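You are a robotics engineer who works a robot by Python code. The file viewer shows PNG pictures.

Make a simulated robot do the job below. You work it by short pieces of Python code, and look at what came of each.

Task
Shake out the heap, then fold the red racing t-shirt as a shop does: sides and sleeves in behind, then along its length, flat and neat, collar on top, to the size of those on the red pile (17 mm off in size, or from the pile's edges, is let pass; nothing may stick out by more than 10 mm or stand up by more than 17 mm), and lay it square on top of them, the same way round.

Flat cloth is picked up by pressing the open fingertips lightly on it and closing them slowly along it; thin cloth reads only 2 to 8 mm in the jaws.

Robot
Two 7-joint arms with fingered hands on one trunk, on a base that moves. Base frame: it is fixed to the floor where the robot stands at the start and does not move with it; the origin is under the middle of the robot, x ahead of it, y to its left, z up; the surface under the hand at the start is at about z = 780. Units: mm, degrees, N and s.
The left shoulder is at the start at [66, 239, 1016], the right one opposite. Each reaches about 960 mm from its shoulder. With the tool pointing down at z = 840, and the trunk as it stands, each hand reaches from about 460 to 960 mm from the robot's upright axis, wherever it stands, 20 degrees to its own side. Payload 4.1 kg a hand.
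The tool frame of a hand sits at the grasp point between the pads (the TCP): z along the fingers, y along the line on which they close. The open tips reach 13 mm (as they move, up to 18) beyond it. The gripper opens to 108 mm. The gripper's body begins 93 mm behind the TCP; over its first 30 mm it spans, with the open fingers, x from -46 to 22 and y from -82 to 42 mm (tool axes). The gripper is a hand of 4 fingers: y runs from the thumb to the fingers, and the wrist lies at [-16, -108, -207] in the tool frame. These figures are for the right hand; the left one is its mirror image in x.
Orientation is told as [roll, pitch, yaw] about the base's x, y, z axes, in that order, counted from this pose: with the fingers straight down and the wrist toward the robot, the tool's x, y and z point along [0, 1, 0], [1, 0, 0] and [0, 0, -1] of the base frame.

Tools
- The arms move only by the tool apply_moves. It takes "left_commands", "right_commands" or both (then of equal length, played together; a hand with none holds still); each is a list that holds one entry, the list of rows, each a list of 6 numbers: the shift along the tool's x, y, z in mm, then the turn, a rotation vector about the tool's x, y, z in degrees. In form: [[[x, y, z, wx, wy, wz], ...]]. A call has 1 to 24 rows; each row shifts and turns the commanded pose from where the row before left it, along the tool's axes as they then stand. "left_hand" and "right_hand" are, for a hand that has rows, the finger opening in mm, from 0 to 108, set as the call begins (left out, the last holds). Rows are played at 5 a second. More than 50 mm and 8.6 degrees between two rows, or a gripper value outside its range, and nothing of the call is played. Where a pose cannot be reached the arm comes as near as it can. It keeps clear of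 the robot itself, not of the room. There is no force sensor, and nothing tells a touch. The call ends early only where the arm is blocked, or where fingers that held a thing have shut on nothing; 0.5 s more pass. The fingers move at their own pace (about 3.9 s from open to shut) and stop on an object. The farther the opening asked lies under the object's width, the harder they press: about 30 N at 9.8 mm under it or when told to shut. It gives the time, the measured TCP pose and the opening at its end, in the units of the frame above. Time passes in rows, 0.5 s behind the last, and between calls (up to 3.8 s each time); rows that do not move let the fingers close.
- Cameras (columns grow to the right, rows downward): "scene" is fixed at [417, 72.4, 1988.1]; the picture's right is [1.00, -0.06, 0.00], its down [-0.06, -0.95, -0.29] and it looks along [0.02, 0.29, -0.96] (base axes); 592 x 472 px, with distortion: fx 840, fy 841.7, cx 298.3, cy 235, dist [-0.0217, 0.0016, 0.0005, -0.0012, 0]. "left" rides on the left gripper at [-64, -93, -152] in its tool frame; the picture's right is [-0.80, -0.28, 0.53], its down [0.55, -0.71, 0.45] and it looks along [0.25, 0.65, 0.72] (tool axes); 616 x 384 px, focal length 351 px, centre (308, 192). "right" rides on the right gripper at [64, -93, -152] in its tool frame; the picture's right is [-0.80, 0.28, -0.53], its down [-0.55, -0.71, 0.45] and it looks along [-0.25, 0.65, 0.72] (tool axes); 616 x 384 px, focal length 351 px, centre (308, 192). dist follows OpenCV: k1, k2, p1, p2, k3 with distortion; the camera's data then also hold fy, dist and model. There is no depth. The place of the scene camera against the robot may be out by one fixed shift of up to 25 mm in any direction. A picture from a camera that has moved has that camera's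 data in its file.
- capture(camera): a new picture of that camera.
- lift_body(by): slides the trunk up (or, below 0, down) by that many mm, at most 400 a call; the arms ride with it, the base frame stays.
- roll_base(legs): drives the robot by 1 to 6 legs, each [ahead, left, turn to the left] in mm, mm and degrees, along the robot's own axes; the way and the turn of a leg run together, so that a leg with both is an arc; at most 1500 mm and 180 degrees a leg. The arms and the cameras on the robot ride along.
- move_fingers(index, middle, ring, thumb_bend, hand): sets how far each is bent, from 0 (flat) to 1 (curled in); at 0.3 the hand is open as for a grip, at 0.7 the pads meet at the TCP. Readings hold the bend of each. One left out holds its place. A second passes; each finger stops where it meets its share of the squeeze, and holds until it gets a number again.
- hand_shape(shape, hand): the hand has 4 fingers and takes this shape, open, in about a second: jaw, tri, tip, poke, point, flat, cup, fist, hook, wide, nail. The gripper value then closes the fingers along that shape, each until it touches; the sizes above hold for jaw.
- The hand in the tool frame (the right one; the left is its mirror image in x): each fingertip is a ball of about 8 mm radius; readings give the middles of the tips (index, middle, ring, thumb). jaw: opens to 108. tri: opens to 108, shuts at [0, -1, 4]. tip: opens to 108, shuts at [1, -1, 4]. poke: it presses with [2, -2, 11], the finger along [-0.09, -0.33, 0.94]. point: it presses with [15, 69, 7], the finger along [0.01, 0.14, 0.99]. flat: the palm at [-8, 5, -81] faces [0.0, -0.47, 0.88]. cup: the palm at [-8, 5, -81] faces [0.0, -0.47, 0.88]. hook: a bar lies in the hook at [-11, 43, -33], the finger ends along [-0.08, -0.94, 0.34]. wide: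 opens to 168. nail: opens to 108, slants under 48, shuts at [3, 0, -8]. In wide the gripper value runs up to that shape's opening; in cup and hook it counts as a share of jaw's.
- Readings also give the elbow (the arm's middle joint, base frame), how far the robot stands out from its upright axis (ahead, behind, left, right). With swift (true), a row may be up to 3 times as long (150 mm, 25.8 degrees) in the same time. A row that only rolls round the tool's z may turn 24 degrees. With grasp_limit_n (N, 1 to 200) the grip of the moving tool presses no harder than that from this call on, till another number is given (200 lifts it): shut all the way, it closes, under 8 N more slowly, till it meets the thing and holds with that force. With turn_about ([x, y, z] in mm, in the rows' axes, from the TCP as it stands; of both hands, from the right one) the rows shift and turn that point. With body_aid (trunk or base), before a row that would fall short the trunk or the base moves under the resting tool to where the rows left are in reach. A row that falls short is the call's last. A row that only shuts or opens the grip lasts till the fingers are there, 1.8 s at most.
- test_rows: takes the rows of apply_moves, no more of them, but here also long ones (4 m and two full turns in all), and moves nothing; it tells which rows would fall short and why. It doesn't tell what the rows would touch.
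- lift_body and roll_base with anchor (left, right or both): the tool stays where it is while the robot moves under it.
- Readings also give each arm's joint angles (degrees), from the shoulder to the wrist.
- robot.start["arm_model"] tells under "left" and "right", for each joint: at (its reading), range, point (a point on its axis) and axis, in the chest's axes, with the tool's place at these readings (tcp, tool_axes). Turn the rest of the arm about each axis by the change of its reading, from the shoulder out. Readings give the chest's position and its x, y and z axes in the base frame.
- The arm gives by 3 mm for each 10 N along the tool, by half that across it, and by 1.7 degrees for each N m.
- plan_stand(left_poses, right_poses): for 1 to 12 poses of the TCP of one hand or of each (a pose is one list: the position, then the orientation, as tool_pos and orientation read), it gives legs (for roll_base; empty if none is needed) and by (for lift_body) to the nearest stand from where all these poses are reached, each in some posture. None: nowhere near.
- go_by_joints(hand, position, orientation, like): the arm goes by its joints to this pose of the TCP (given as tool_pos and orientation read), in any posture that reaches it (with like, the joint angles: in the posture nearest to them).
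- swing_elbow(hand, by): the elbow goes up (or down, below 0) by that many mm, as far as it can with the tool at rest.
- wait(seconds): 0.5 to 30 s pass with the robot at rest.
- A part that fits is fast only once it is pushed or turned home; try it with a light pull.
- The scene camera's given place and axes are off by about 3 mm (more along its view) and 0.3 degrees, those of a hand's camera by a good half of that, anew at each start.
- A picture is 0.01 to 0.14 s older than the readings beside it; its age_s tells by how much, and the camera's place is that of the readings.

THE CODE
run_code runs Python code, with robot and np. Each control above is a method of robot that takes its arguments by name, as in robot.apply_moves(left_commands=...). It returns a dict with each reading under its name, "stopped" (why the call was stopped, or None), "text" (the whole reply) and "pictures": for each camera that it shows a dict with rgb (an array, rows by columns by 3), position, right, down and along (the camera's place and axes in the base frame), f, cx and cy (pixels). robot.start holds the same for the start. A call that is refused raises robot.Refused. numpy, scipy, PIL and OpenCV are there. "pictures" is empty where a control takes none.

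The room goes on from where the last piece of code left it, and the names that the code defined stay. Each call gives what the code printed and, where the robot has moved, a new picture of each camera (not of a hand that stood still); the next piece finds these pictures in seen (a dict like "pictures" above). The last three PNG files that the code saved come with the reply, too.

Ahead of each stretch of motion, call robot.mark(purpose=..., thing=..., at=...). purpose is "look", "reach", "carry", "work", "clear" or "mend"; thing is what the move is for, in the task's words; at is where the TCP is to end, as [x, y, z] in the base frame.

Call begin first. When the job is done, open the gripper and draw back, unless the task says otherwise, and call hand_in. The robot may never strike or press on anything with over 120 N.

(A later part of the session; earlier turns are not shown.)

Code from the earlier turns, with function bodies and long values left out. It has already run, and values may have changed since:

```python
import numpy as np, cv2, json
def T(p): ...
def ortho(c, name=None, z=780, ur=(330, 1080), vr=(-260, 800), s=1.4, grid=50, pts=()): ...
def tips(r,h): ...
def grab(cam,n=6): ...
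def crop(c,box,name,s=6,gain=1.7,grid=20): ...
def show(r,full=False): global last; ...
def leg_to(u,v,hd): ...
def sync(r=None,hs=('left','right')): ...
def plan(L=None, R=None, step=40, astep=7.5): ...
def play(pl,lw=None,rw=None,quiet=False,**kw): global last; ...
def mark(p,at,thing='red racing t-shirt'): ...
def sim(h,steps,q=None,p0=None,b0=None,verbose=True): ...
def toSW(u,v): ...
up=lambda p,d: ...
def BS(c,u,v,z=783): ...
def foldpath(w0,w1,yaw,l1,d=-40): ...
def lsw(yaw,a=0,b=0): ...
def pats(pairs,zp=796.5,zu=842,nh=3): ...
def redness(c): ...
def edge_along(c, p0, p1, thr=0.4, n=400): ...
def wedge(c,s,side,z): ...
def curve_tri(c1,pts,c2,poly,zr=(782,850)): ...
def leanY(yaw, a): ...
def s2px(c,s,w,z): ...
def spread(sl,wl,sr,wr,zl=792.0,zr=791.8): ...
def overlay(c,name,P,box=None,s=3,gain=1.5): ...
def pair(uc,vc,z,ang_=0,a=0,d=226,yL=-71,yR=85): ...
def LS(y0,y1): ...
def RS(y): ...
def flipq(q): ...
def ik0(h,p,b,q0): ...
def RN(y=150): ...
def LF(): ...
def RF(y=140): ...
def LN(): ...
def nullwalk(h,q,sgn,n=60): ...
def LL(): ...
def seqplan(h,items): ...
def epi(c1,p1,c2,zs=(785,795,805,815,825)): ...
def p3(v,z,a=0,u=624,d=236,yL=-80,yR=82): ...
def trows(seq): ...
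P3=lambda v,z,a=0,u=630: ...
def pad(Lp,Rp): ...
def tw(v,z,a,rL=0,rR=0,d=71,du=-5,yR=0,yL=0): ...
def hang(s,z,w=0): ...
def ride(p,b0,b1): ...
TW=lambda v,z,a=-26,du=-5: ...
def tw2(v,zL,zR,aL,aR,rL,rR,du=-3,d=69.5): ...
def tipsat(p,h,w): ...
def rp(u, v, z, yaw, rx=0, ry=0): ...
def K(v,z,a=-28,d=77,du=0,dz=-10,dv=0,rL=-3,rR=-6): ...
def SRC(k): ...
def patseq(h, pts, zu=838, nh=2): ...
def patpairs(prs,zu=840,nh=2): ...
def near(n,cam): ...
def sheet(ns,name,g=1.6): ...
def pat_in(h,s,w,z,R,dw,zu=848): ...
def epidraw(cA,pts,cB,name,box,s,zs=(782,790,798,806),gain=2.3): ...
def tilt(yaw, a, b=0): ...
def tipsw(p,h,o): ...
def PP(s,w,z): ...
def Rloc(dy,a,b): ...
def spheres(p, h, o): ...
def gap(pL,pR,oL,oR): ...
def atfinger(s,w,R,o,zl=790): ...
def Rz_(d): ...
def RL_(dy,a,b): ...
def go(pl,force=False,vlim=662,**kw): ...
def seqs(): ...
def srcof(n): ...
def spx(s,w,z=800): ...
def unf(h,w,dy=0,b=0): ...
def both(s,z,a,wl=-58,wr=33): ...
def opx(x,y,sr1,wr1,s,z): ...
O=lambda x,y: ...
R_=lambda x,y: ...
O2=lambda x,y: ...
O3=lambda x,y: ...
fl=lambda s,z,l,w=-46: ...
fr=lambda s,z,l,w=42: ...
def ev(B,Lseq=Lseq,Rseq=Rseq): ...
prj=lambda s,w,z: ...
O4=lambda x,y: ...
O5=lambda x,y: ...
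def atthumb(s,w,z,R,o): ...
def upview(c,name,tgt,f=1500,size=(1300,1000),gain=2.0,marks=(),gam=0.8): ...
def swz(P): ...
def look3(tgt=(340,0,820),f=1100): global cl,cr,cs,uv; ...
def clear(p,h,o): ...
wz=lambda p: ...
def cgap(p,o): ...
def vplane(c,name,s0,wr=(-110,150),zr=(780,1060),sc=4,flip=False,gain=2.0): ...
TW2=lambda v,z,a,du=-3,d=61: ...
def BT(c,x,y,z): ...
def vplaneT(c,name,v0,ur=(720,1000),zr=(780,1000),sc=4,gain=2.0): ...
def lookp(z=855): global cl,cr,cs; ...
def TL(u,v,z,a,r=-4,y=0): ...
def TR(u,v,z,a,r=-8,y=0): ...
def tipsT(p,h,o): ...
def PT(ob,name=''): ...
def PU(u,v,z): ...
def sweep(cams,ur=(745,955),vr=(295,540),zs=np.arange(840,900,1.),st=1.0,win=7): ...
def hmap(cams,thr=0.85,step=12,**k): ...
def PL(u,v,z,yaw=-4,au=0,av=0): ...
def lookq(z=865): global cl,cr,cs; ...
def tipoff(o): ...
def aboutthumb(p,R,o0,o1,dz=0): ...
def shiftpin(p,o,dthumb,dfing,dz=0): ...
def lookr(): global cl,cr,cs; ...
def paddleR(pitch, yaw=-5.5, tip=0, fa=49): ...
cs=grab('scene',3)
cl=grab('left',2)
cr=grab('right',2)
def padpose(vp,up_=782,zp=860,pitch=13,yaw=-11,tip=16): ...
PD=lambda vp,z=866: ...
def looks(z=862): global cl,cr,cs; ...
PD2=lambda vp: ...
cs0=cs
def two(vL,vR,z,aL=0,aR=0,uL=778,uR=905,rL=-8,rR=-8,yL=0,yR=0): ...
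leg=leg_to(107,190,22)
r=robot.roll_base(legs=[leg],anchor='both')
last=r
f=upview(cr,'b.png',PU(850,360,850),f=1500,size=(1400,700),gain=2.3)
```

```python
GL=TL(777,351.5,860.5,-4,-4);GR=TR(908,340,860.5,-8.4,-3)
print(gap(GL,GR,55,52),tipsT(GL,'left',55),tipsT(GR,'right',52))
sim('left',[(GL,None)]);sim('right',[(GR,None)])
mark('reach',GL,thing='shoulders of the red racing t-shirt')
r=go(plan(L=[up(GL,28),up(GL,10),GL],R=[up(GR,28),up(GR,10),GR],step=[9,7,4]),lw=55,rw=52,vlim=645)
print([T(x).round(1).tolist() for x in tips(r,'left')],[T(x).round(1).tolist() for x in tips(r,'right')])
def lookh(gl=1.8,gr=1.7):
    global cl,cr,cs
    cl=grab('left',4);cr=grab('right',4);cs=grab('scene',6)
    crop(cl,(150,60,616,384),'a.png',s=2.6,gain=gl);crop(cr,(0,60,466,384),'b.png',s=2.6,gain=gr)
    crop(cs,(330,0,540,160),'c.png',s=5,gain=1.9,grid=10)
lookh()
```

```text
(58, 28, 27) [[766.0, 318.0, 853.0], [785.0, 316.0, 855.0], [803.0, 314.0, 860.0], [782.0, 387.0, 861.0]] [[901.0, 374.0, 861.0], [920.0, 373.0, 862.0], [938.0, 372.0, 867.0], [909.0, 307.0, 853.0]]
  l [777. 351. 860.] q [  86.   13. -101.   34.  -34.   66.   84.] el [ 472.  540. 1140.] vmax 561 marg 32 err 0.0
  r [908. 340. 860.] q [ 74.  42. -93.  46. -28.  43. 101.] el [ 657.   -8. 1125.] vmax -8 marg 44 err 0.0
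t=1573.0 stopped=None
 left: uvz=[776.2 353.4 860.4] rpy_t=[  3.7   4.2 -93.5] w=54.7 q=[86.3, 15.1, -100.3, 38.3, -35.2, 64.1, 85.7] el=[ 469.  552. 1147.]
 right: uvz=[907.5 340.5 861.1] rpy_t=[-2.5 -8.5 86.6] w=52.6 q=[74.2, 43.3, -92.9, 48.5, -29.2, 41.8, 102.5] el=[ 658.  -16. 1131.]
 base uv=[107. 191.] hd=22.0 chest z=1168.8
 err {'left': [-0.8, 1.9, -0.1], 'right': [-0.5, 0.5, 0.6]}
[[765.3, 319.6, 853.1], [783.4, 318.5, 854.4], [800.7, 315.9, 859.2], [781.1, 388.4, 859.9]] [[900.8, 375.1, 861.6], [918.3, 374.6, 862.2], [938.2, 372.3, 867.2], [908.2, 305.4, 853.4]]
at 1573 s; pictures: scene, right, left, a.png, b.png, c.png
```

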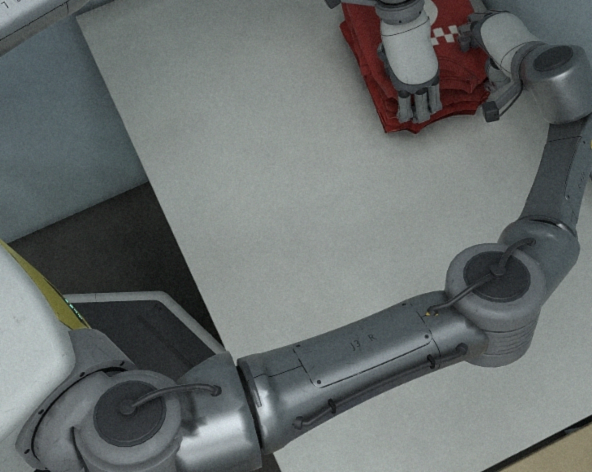

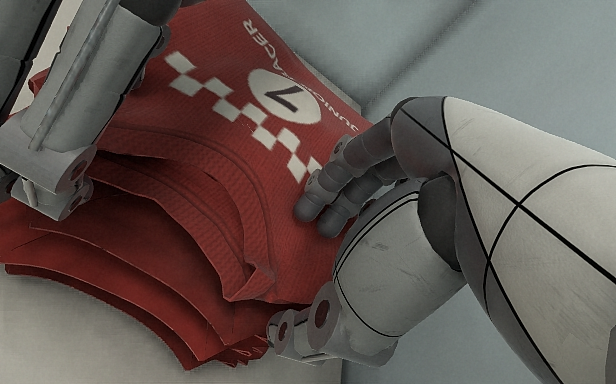

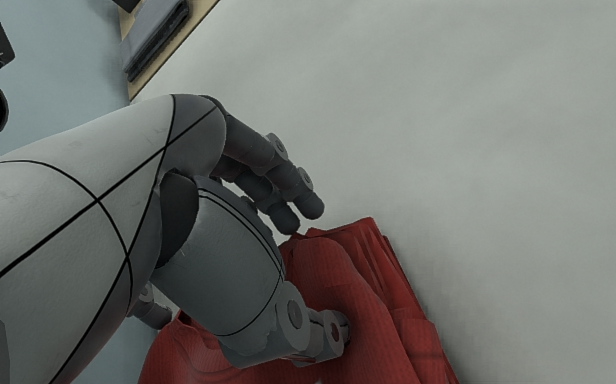

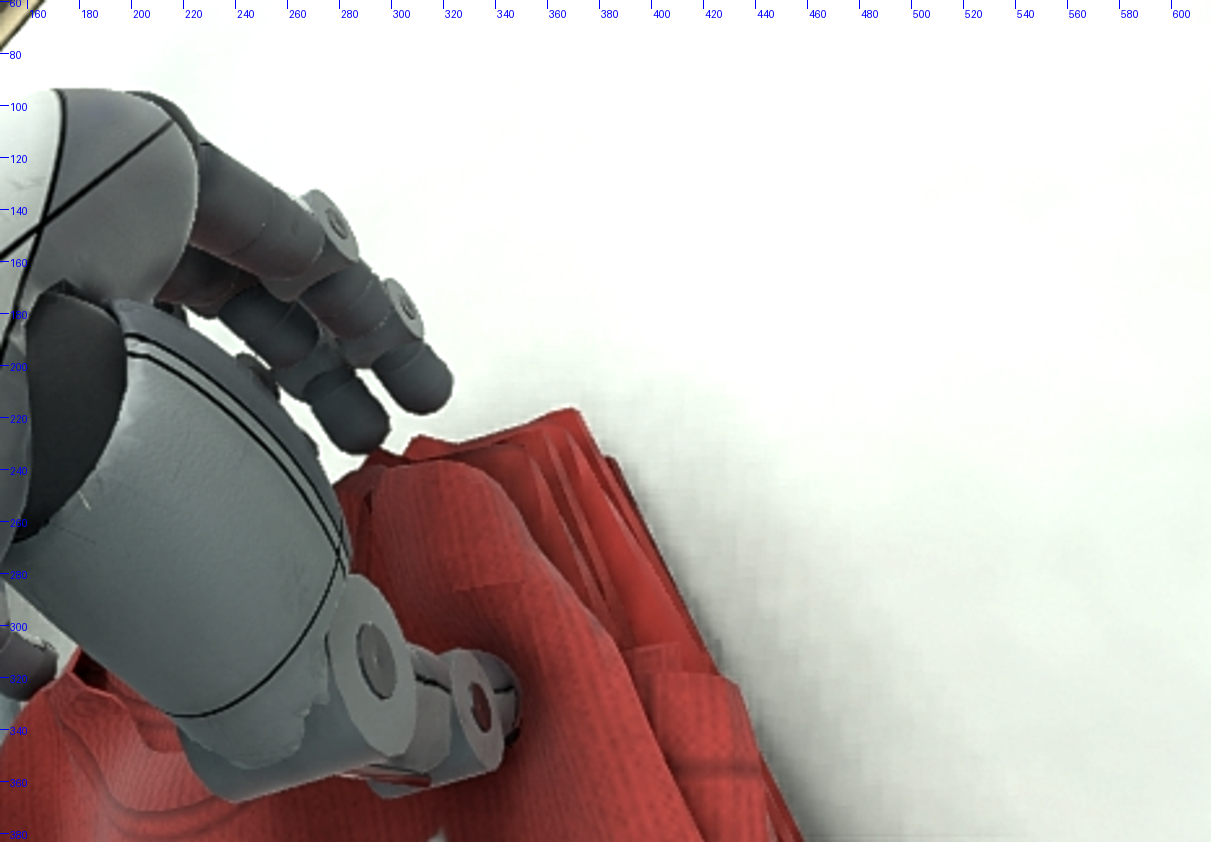

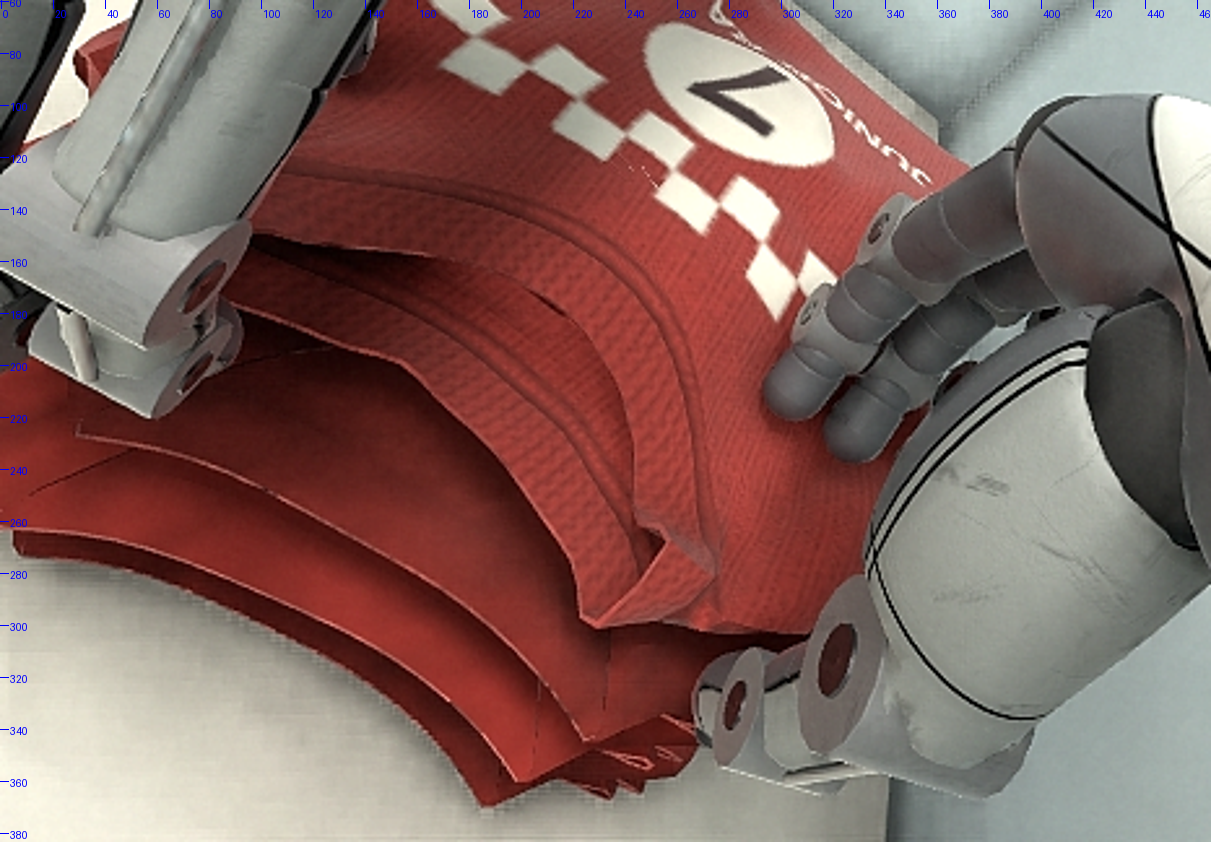

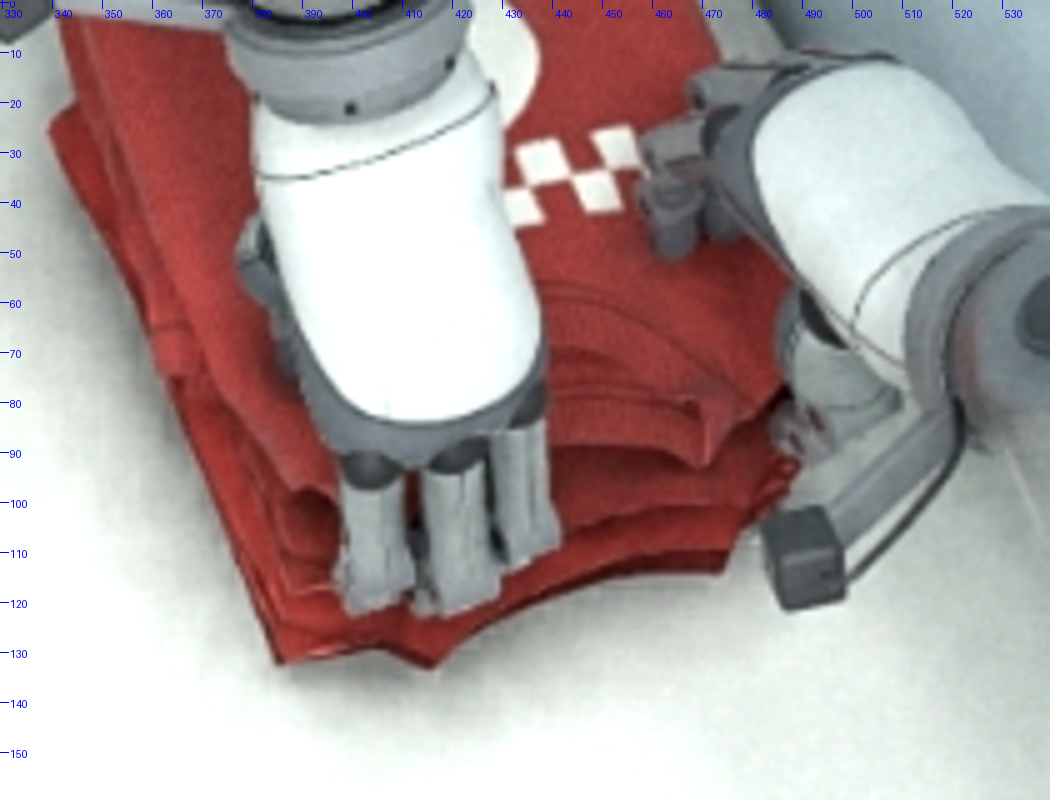

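```python
GR1=TR(908,340,858,-5.5,-3);GL1=TL(777,351.5,859.6,-4,-4)
go(plan(L=[GL1],R=[GR1],step=3),quiet=True)
GL2=TL(778,370,858.3,-4,-4);GR2=TR(909,358,856.5,-5.5,-3)
pl=plan(L=[GL2],R=[GR2],step=2.35);print(len(pl['left']));pl={h:pl[h]+[pl[h][-1]]*3 for h in pl}
r=play(pl,lw=0,rw=0)
print([T(x).round(1).tolist() for x in tips(r,'left')],[T(x).round(1).tolist() for x in tips(r,'right')])
lookh()
```

```text
8
t=1576.4 stopped=None
 left: uvz=[776.9 372.1 859.8] rpy_t=[  3.7   4.3 -93.5] w=0.0 q=[85.8, 16.0, -100.2, 37.3, -35.0, 65.4, 84.1] el=[ 466.  558. 1145.]
 right: uvz=[908.8 360.4 860.3] rpy_t=[-2.8 -6.  86.6] w=0.0 q=[76.4, 39.4, -95.4, 44.0, -29.9, 43.2, 104.8] el=[ 659.   13. 1134.]
 base uv=[107. 191.] hd=22.0 chest z=1168.8
 err {'left': [-1.1, 2.1, 1.5], 'right': [-0.2, 2.4, 3.8]}
[[766.5, 370.9, 855.3], [786.8, 367.7, 856.0], [803.8, 370.0, 860.7], [777.6, 383.8, 856.8]] [[900.5, 367.7, 856.3], [918.9, 368.5, 857.2], [936.6, 359.1, 861.0], [907.3, 349.2, 855.0]]
at 1577 s; pictures: scene, right, left, a.png, b.png, c.png
```

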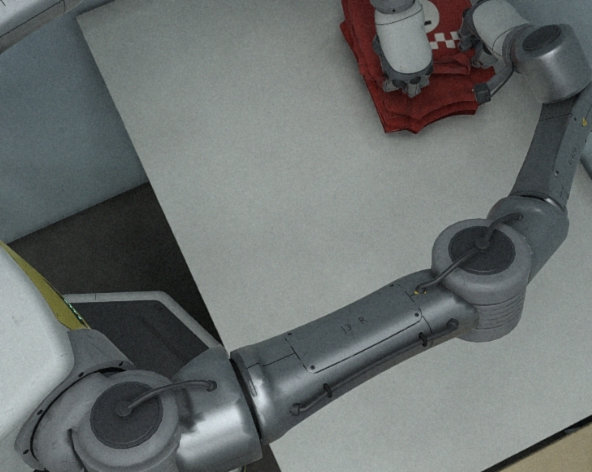

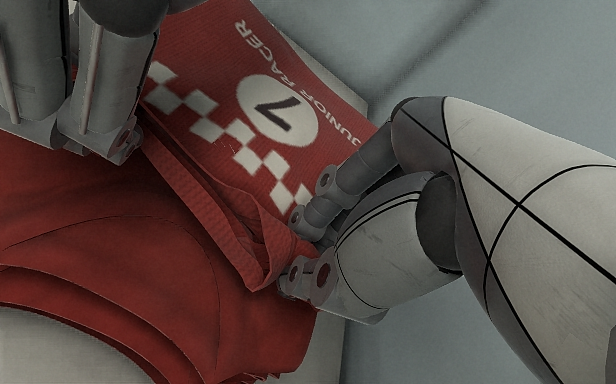

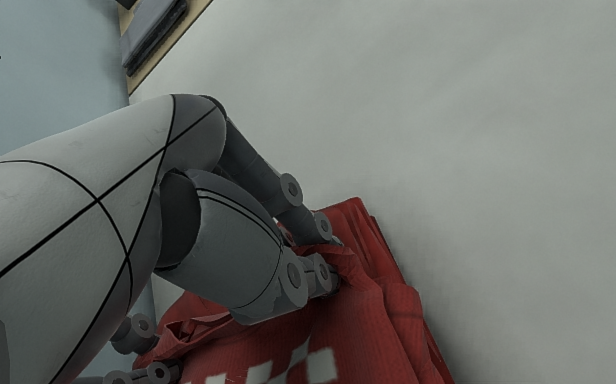

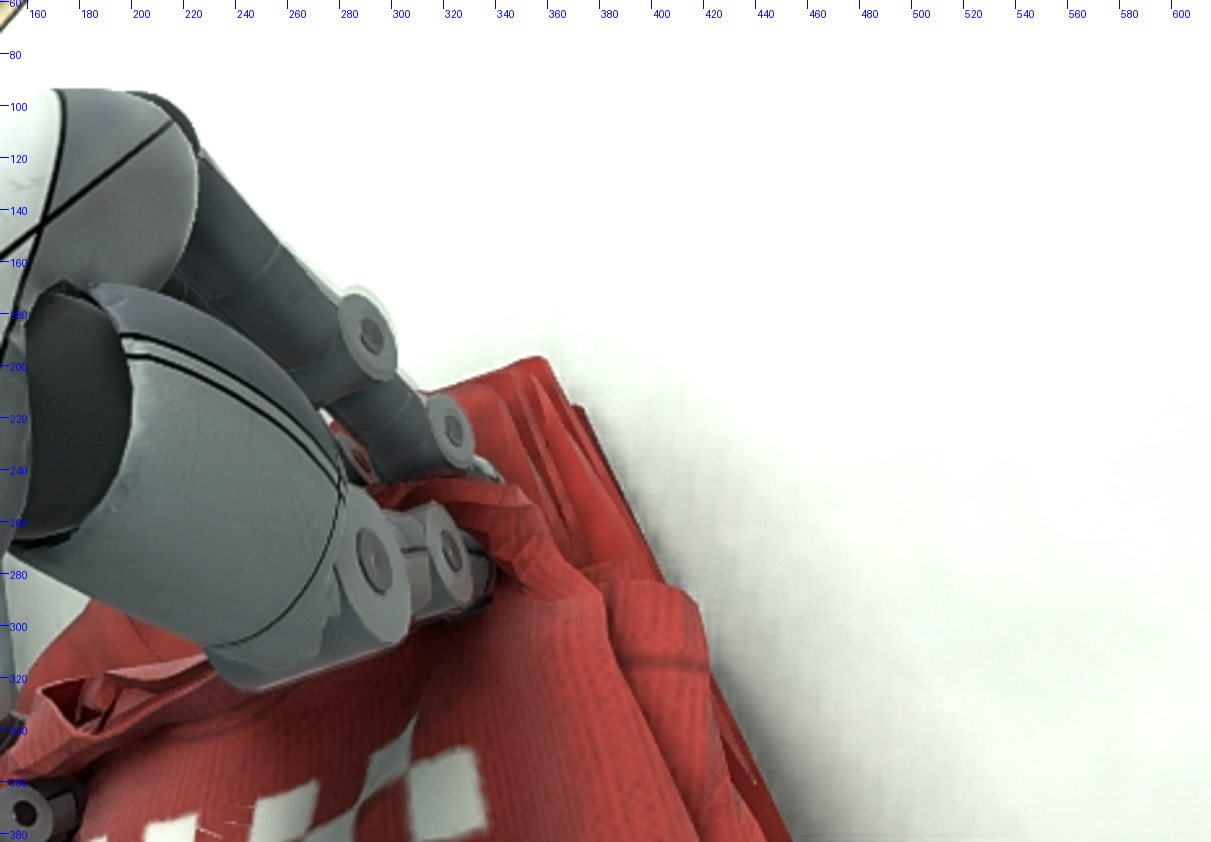

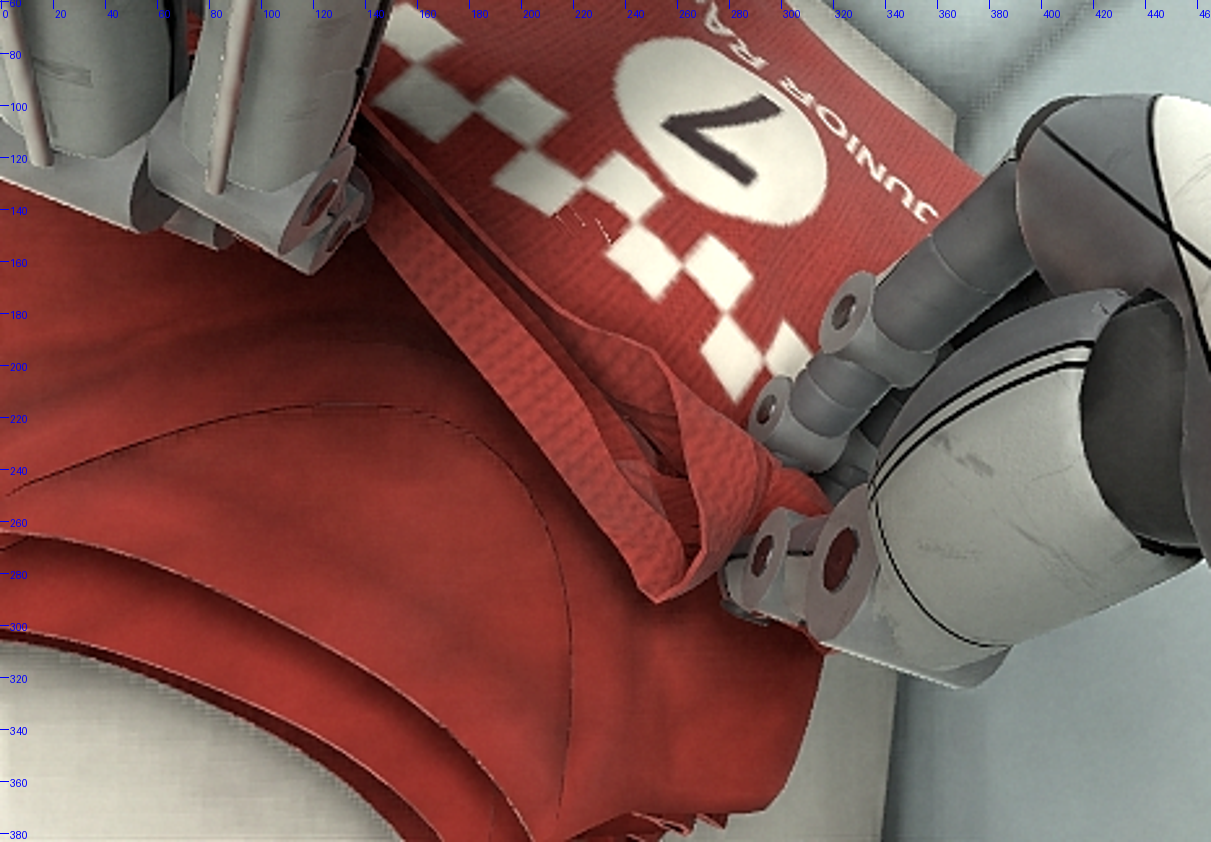

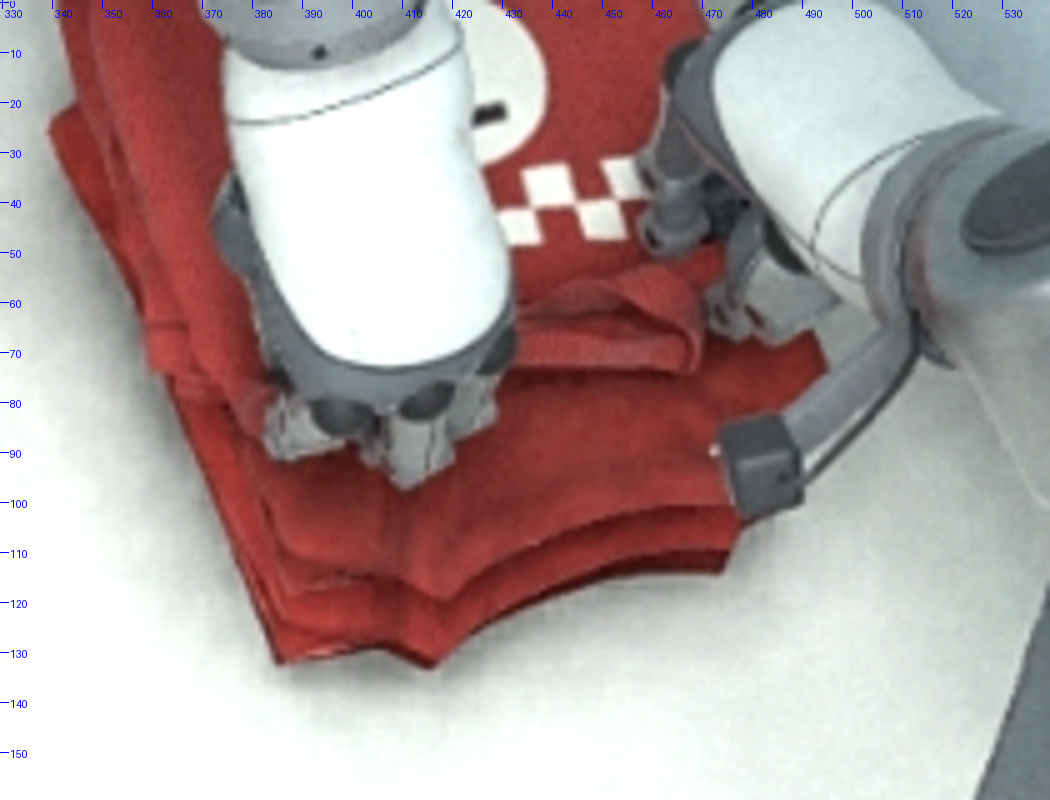

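```python
show(last)
L1=TL(778,372,872,-6,-4);R1=TR(909,360,872,-8,-3)
L2=TL(778,382,912,-18,-5);R2=TR(910,371,912,-20,-4)
sim('left',[(L1,None),(L2,None)]);sim('right',[(R1,None),(R2,None)]);print(gap(L2,R2,0,0))
mark('mend',L2)
r=go(plan(L=[L1,L2],R=[R1,R2],step=[8,11]),vlim=645)
lookh()
```

```text
t=1576.4 stopped=None
 left: uvz=[776.9 372.1 859.8] rpy_t=[  3.7   4.3 -93.5] w=0.0 q=[85.8, 16.0, -100.2, 37.3, -35.0, 65.4, 84.1] el=[ 466.  558. 1145.]
 right: uvz=[908.8 360.4 860.3] rpy_t=[-2.8 -6.  86.6] w=0.0 q=[76.4, 39.4, -95.4, 44.0, -29.9, 43.2, 104.8] el=[ 659.   13. 1134.]
 base uv=[107. 191.] hd=22.0 chest z=1168.8
  l [778. 372. 872.] q [  87.   14. -101.   35.  -35.   67.   85.] el [ 470.  548. 1151.] vmax 548 marg 33 err 0.0
  l [778. 382. 912.] q [  95.   15. -106.   39.  -41.   67.   93.] el [ 475.  537. 1204.] vmax 537 marg 37 err 0.0
  r [909. 360. 872.] q [ 76.  40. -94.  43. -28.  44. 103.] el [ 658.   11. 1131.] vmax 11 marg 41 err 0.0
  r [910. 371. 912.] q [ 71.  43. -84.  49. -24.  41.  96.] el [ 655.  -19. 1117.] vmax -19 marg 47 err 0.0
(59, 20, 33)
t=1579.1 stopped=None
 left: uvz=[776.8 383.5 913.3] rpy_t=[  4.1  18.4 -93.1] w=0.0 q=[96.0, 17.1, -105.8, 43.3, -42.0, 65.6, 95.0] el=[ 472.  547. 1213.]
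 right: uvz=[909.7 372.2 912.7] rpy_t=[ -2.9 -20.3  86.7] w=0.0 q=[71.5, 44.4, -83.6, 51.9, -24.5, 39.3, 97.1] el=[ 655.  -28. 1122.]
 base uv=[107. 191.] hd=22.0 chest z=1168.8
 err {'left': [-1.2, 1.5, 1.3], 'right': [-0.3, 1.2, 0.7]}
at 1579 s; pictures: scene, right, left, a.png, b.png, c.png
```

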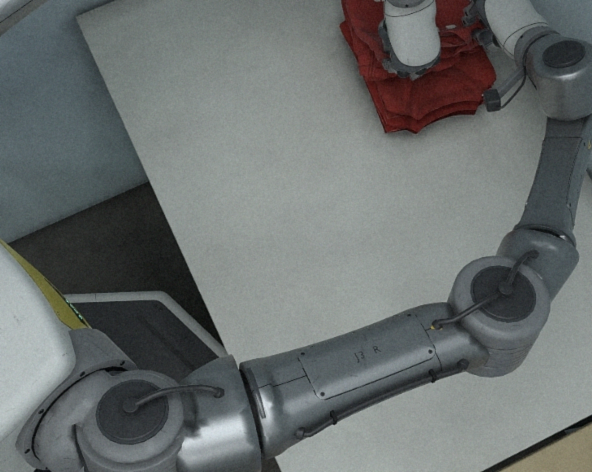

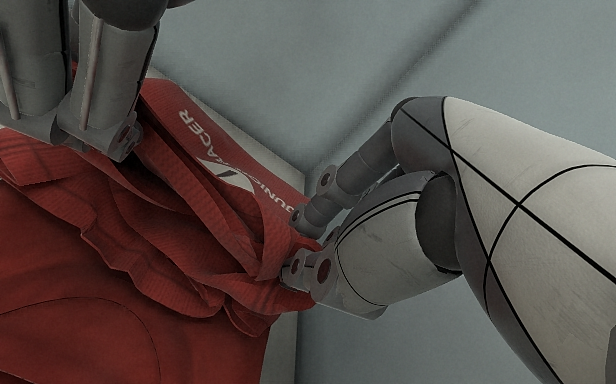

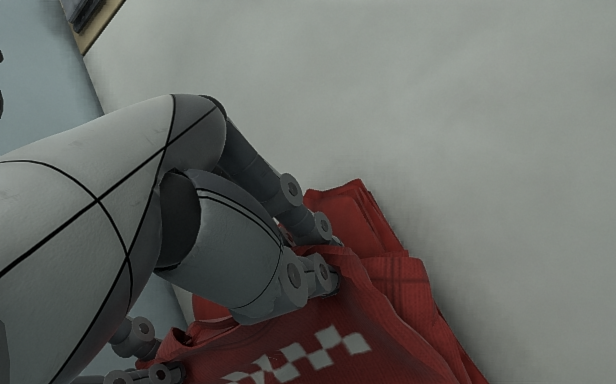

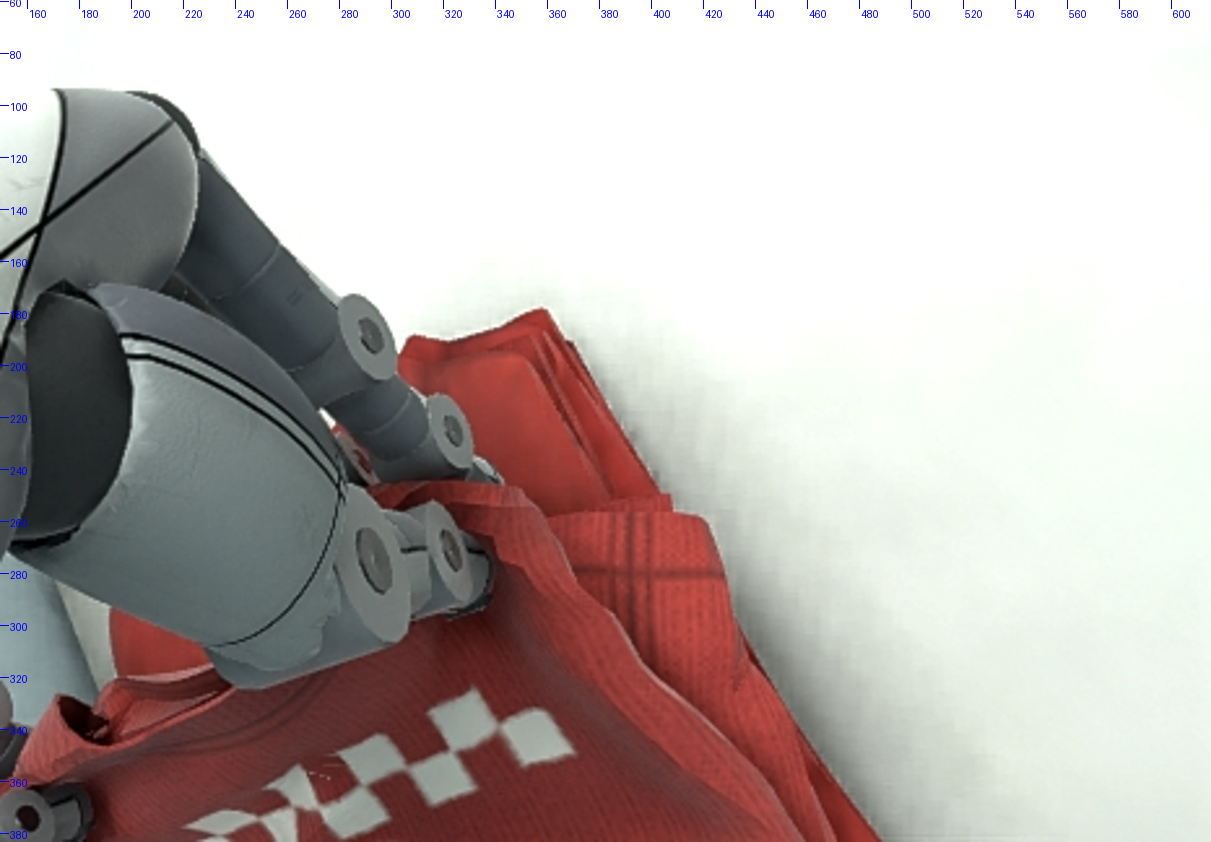

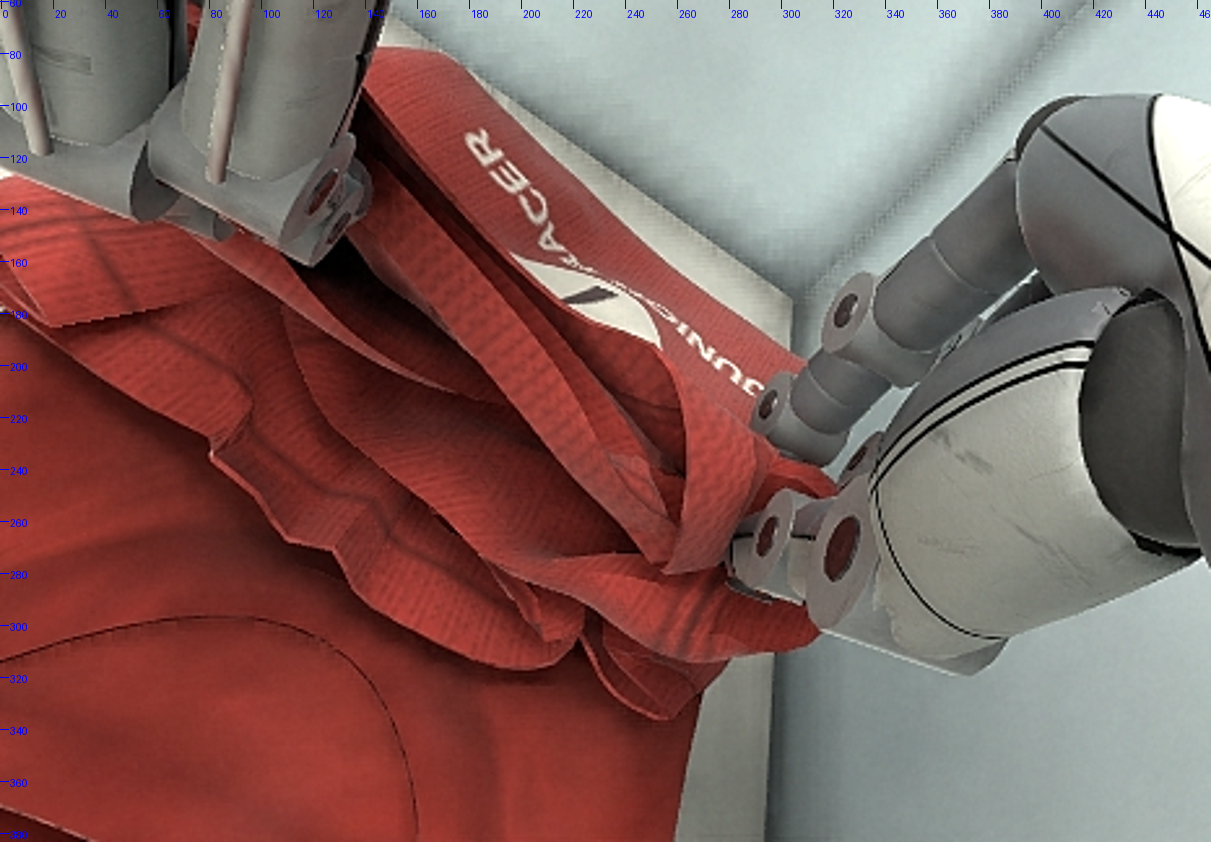

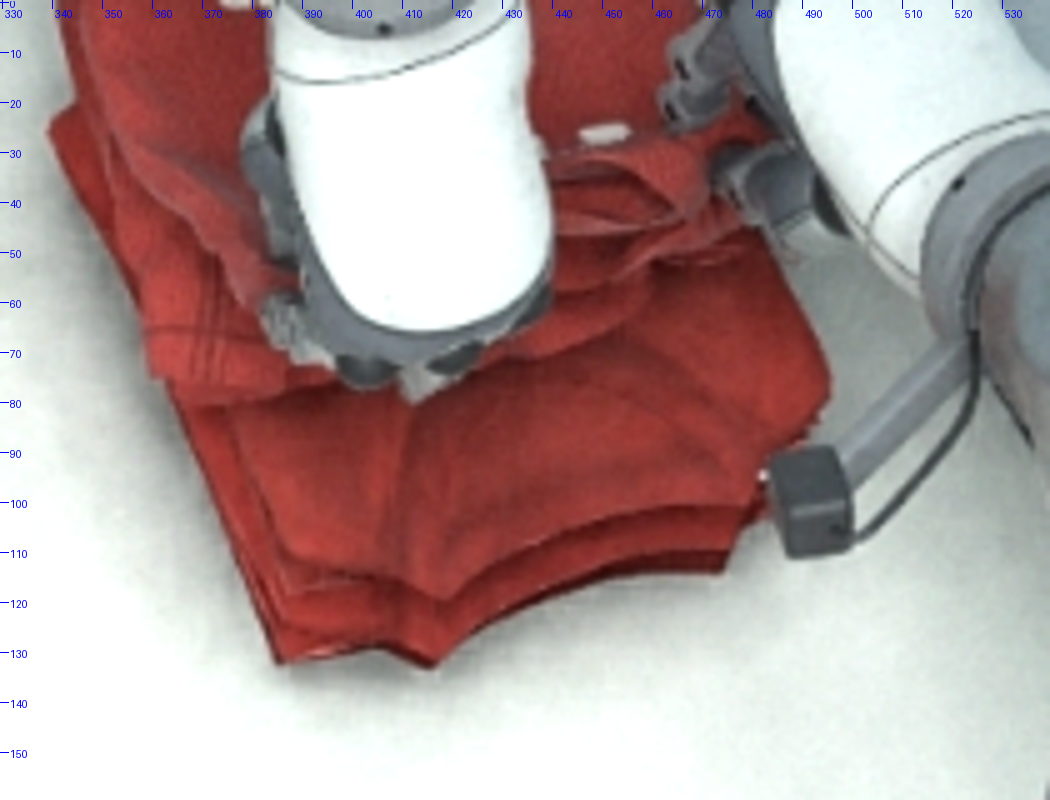

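```python
cr=grab('right',10);cl=grab('left',6);cs=grab('scene',10)
f=upview(cr,'b.png',PU(860,390,872),f=1250,size=(1400,800),gain=2.6)
ortho(cr,'a.png',z=850,ur=(720,990),vr=(300,520),s=4,grid=20)
ortho(cs,'c.png',z=852,ur=(720,990),vr=(300,520),s=4,grid=20)
```

```text
at 1579 s; pictures: b.png, a.png, c.png
```

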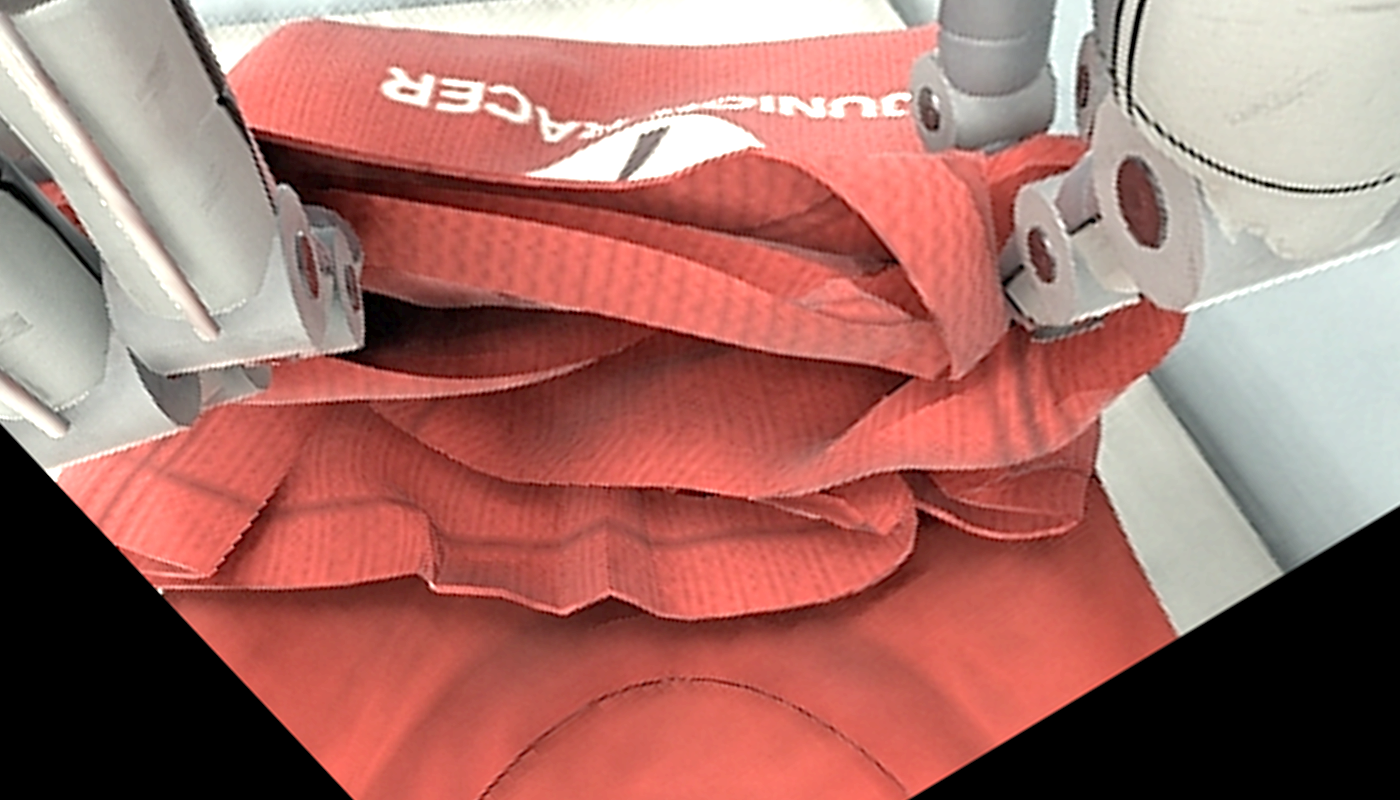

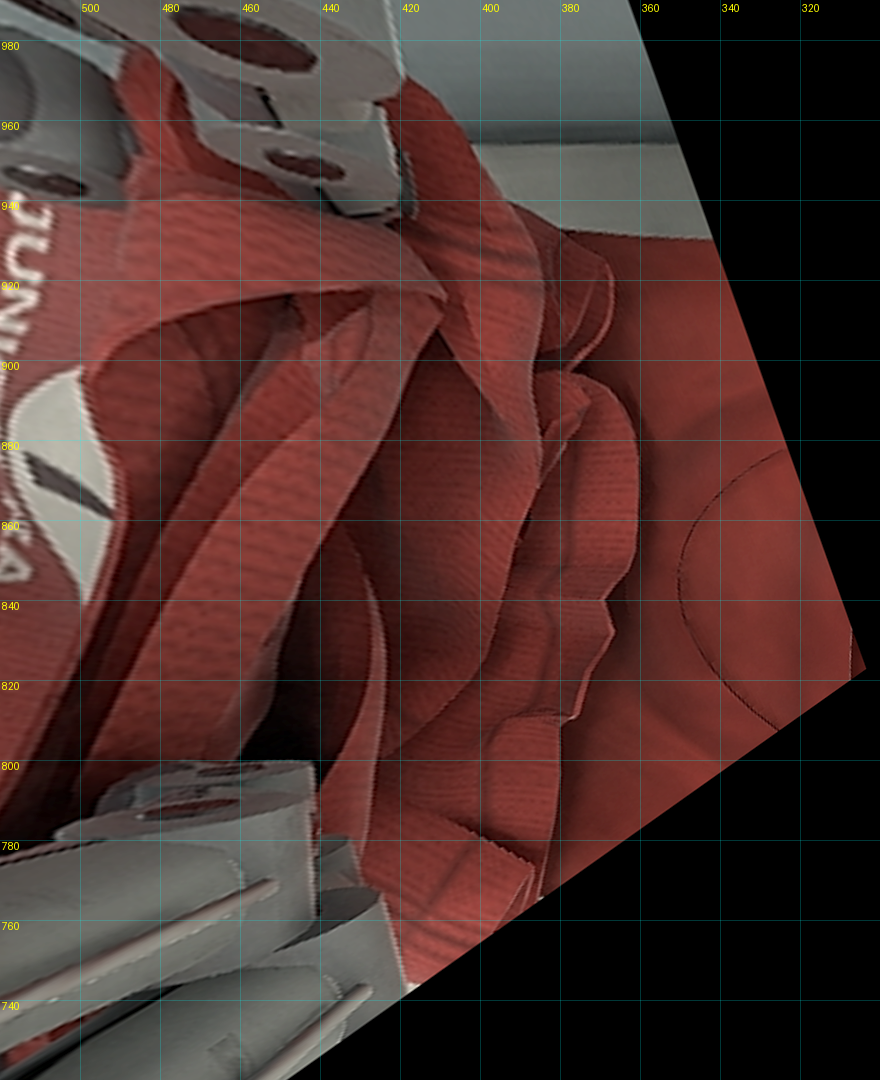

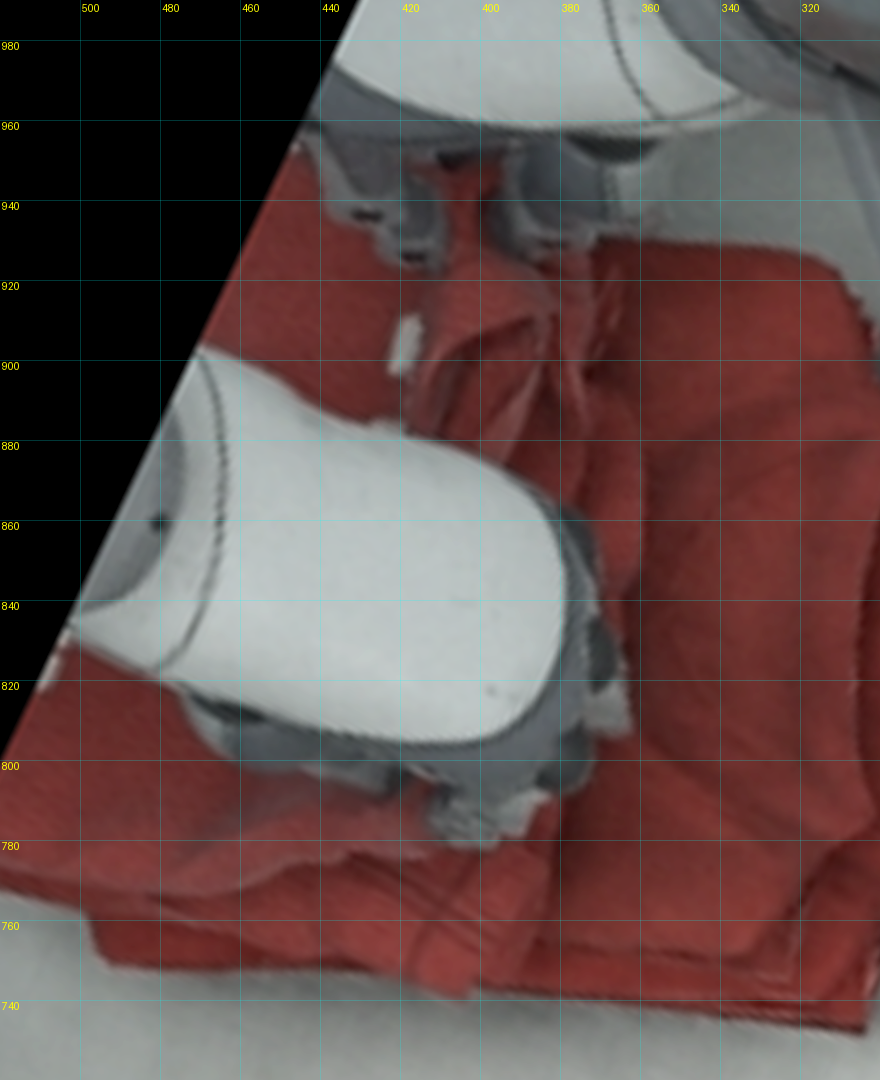

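```python
def SH(v,z,aL,aR=None,dl=0,dr=0,rL=-6,rR=-5):
    aR=aL if aR is None else aR
    return TL(777+dl+(v-372)*0.0647,v,z,aL,rL),TR(910+dr+(v-372)*0.0647,v-11,z,aR,rR)
S_=[SH(412,955,-22),SH(450,990,-24,-26),SH(485,1000,-24,-28)]
sim('left',[(s[0],None) for s in S_]);sim('right',[(s[1],None) for s in S_]);print([gap(*s,0,0) for s in S_])
mark('mend',S_[-1][0])
r=go(plan(L=[s[0] for s in S_],R=[s[1] for s in S_],step=14),vlim=645)
cr=grab('right',10);cl=grab('left',6);cs=grab('scene',10)
f=upview(cr,'b.png',PU(860,470,890),f=800,size=(1300,1000),gain=2.6)
crop(cl,(150,60,616,384),'a.png',s=2.6,gain=1.8)
ortho(cs,'c.png',z=852,ur=(720,990),vr=(300,560),s=4,grid=20)
```

```text
l [780. 412. 955.] q [  99.   18. -107.   41.  -43.   69.   94.] el [ 470.  548. 1237.] vmax 548 marg 39 err 0.0
  l [782. 450. 990.] q [ 101.   21. -108.   40.  -43.   74.   92.] el [ 464.  559. 1256.] vmax 559 marg 38 err 0.0
  l [ 784.  485. 1000.] q [ 101.   23. -108.   37.  -42.   76.   89.] el [ 459.  572. 1257.] vmax 572 marg 35 err 0.0
  r [913. 401. 955.] q [ 75.  42. -84.  48. -23.  41.  98.] el [ 659.   -2. 1136.] vmax -2 marg 46 err 0.0
  r [915. 439. 990.] q [ 77.  38. -82.  44. -21.  41.  98.] el [ 659.   26. 1141.] vmax 26 marg 42 err 0.0
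  r [ 917.  474. 1000.] q [ 78.  33. -81.  37. -19.  43.  96.] el [ 655.   64. 1137.] vmax 64 marg 35 err 0.0
[(56, 20, 33), (59, 20, 33), (60, 28, 27)]
t=1582.2 stopped=None
 left: uvz=[ 783.5  486.5 1000.5] rpy_t=[  4.6  24.4 -92.5] w=0.0 q=[101.5, 24.7, -106.9, 40.7, -43.5, 75.2, 90.2] el=[ 454.  580. 1264.]
 right: uvz=[ 917.   475.5 1000.3] rpy_t=[ -3.6 -28.2  87.2] w=0.0 q=[78.3, 34.1, -80.8, 40.8, -20.2, 40.7, 97.6] el=[ 657.   54. 1142.]
 base uv=[107. 191.] hd=22.0 chest z=1168.8
 err {'left': [-0.8, 1.5, 0.5], 'right': [-0.3, 1.5, 0.3]}
at 1582 s; pictures: scene, right, left, b.png, a.png, c.png
```

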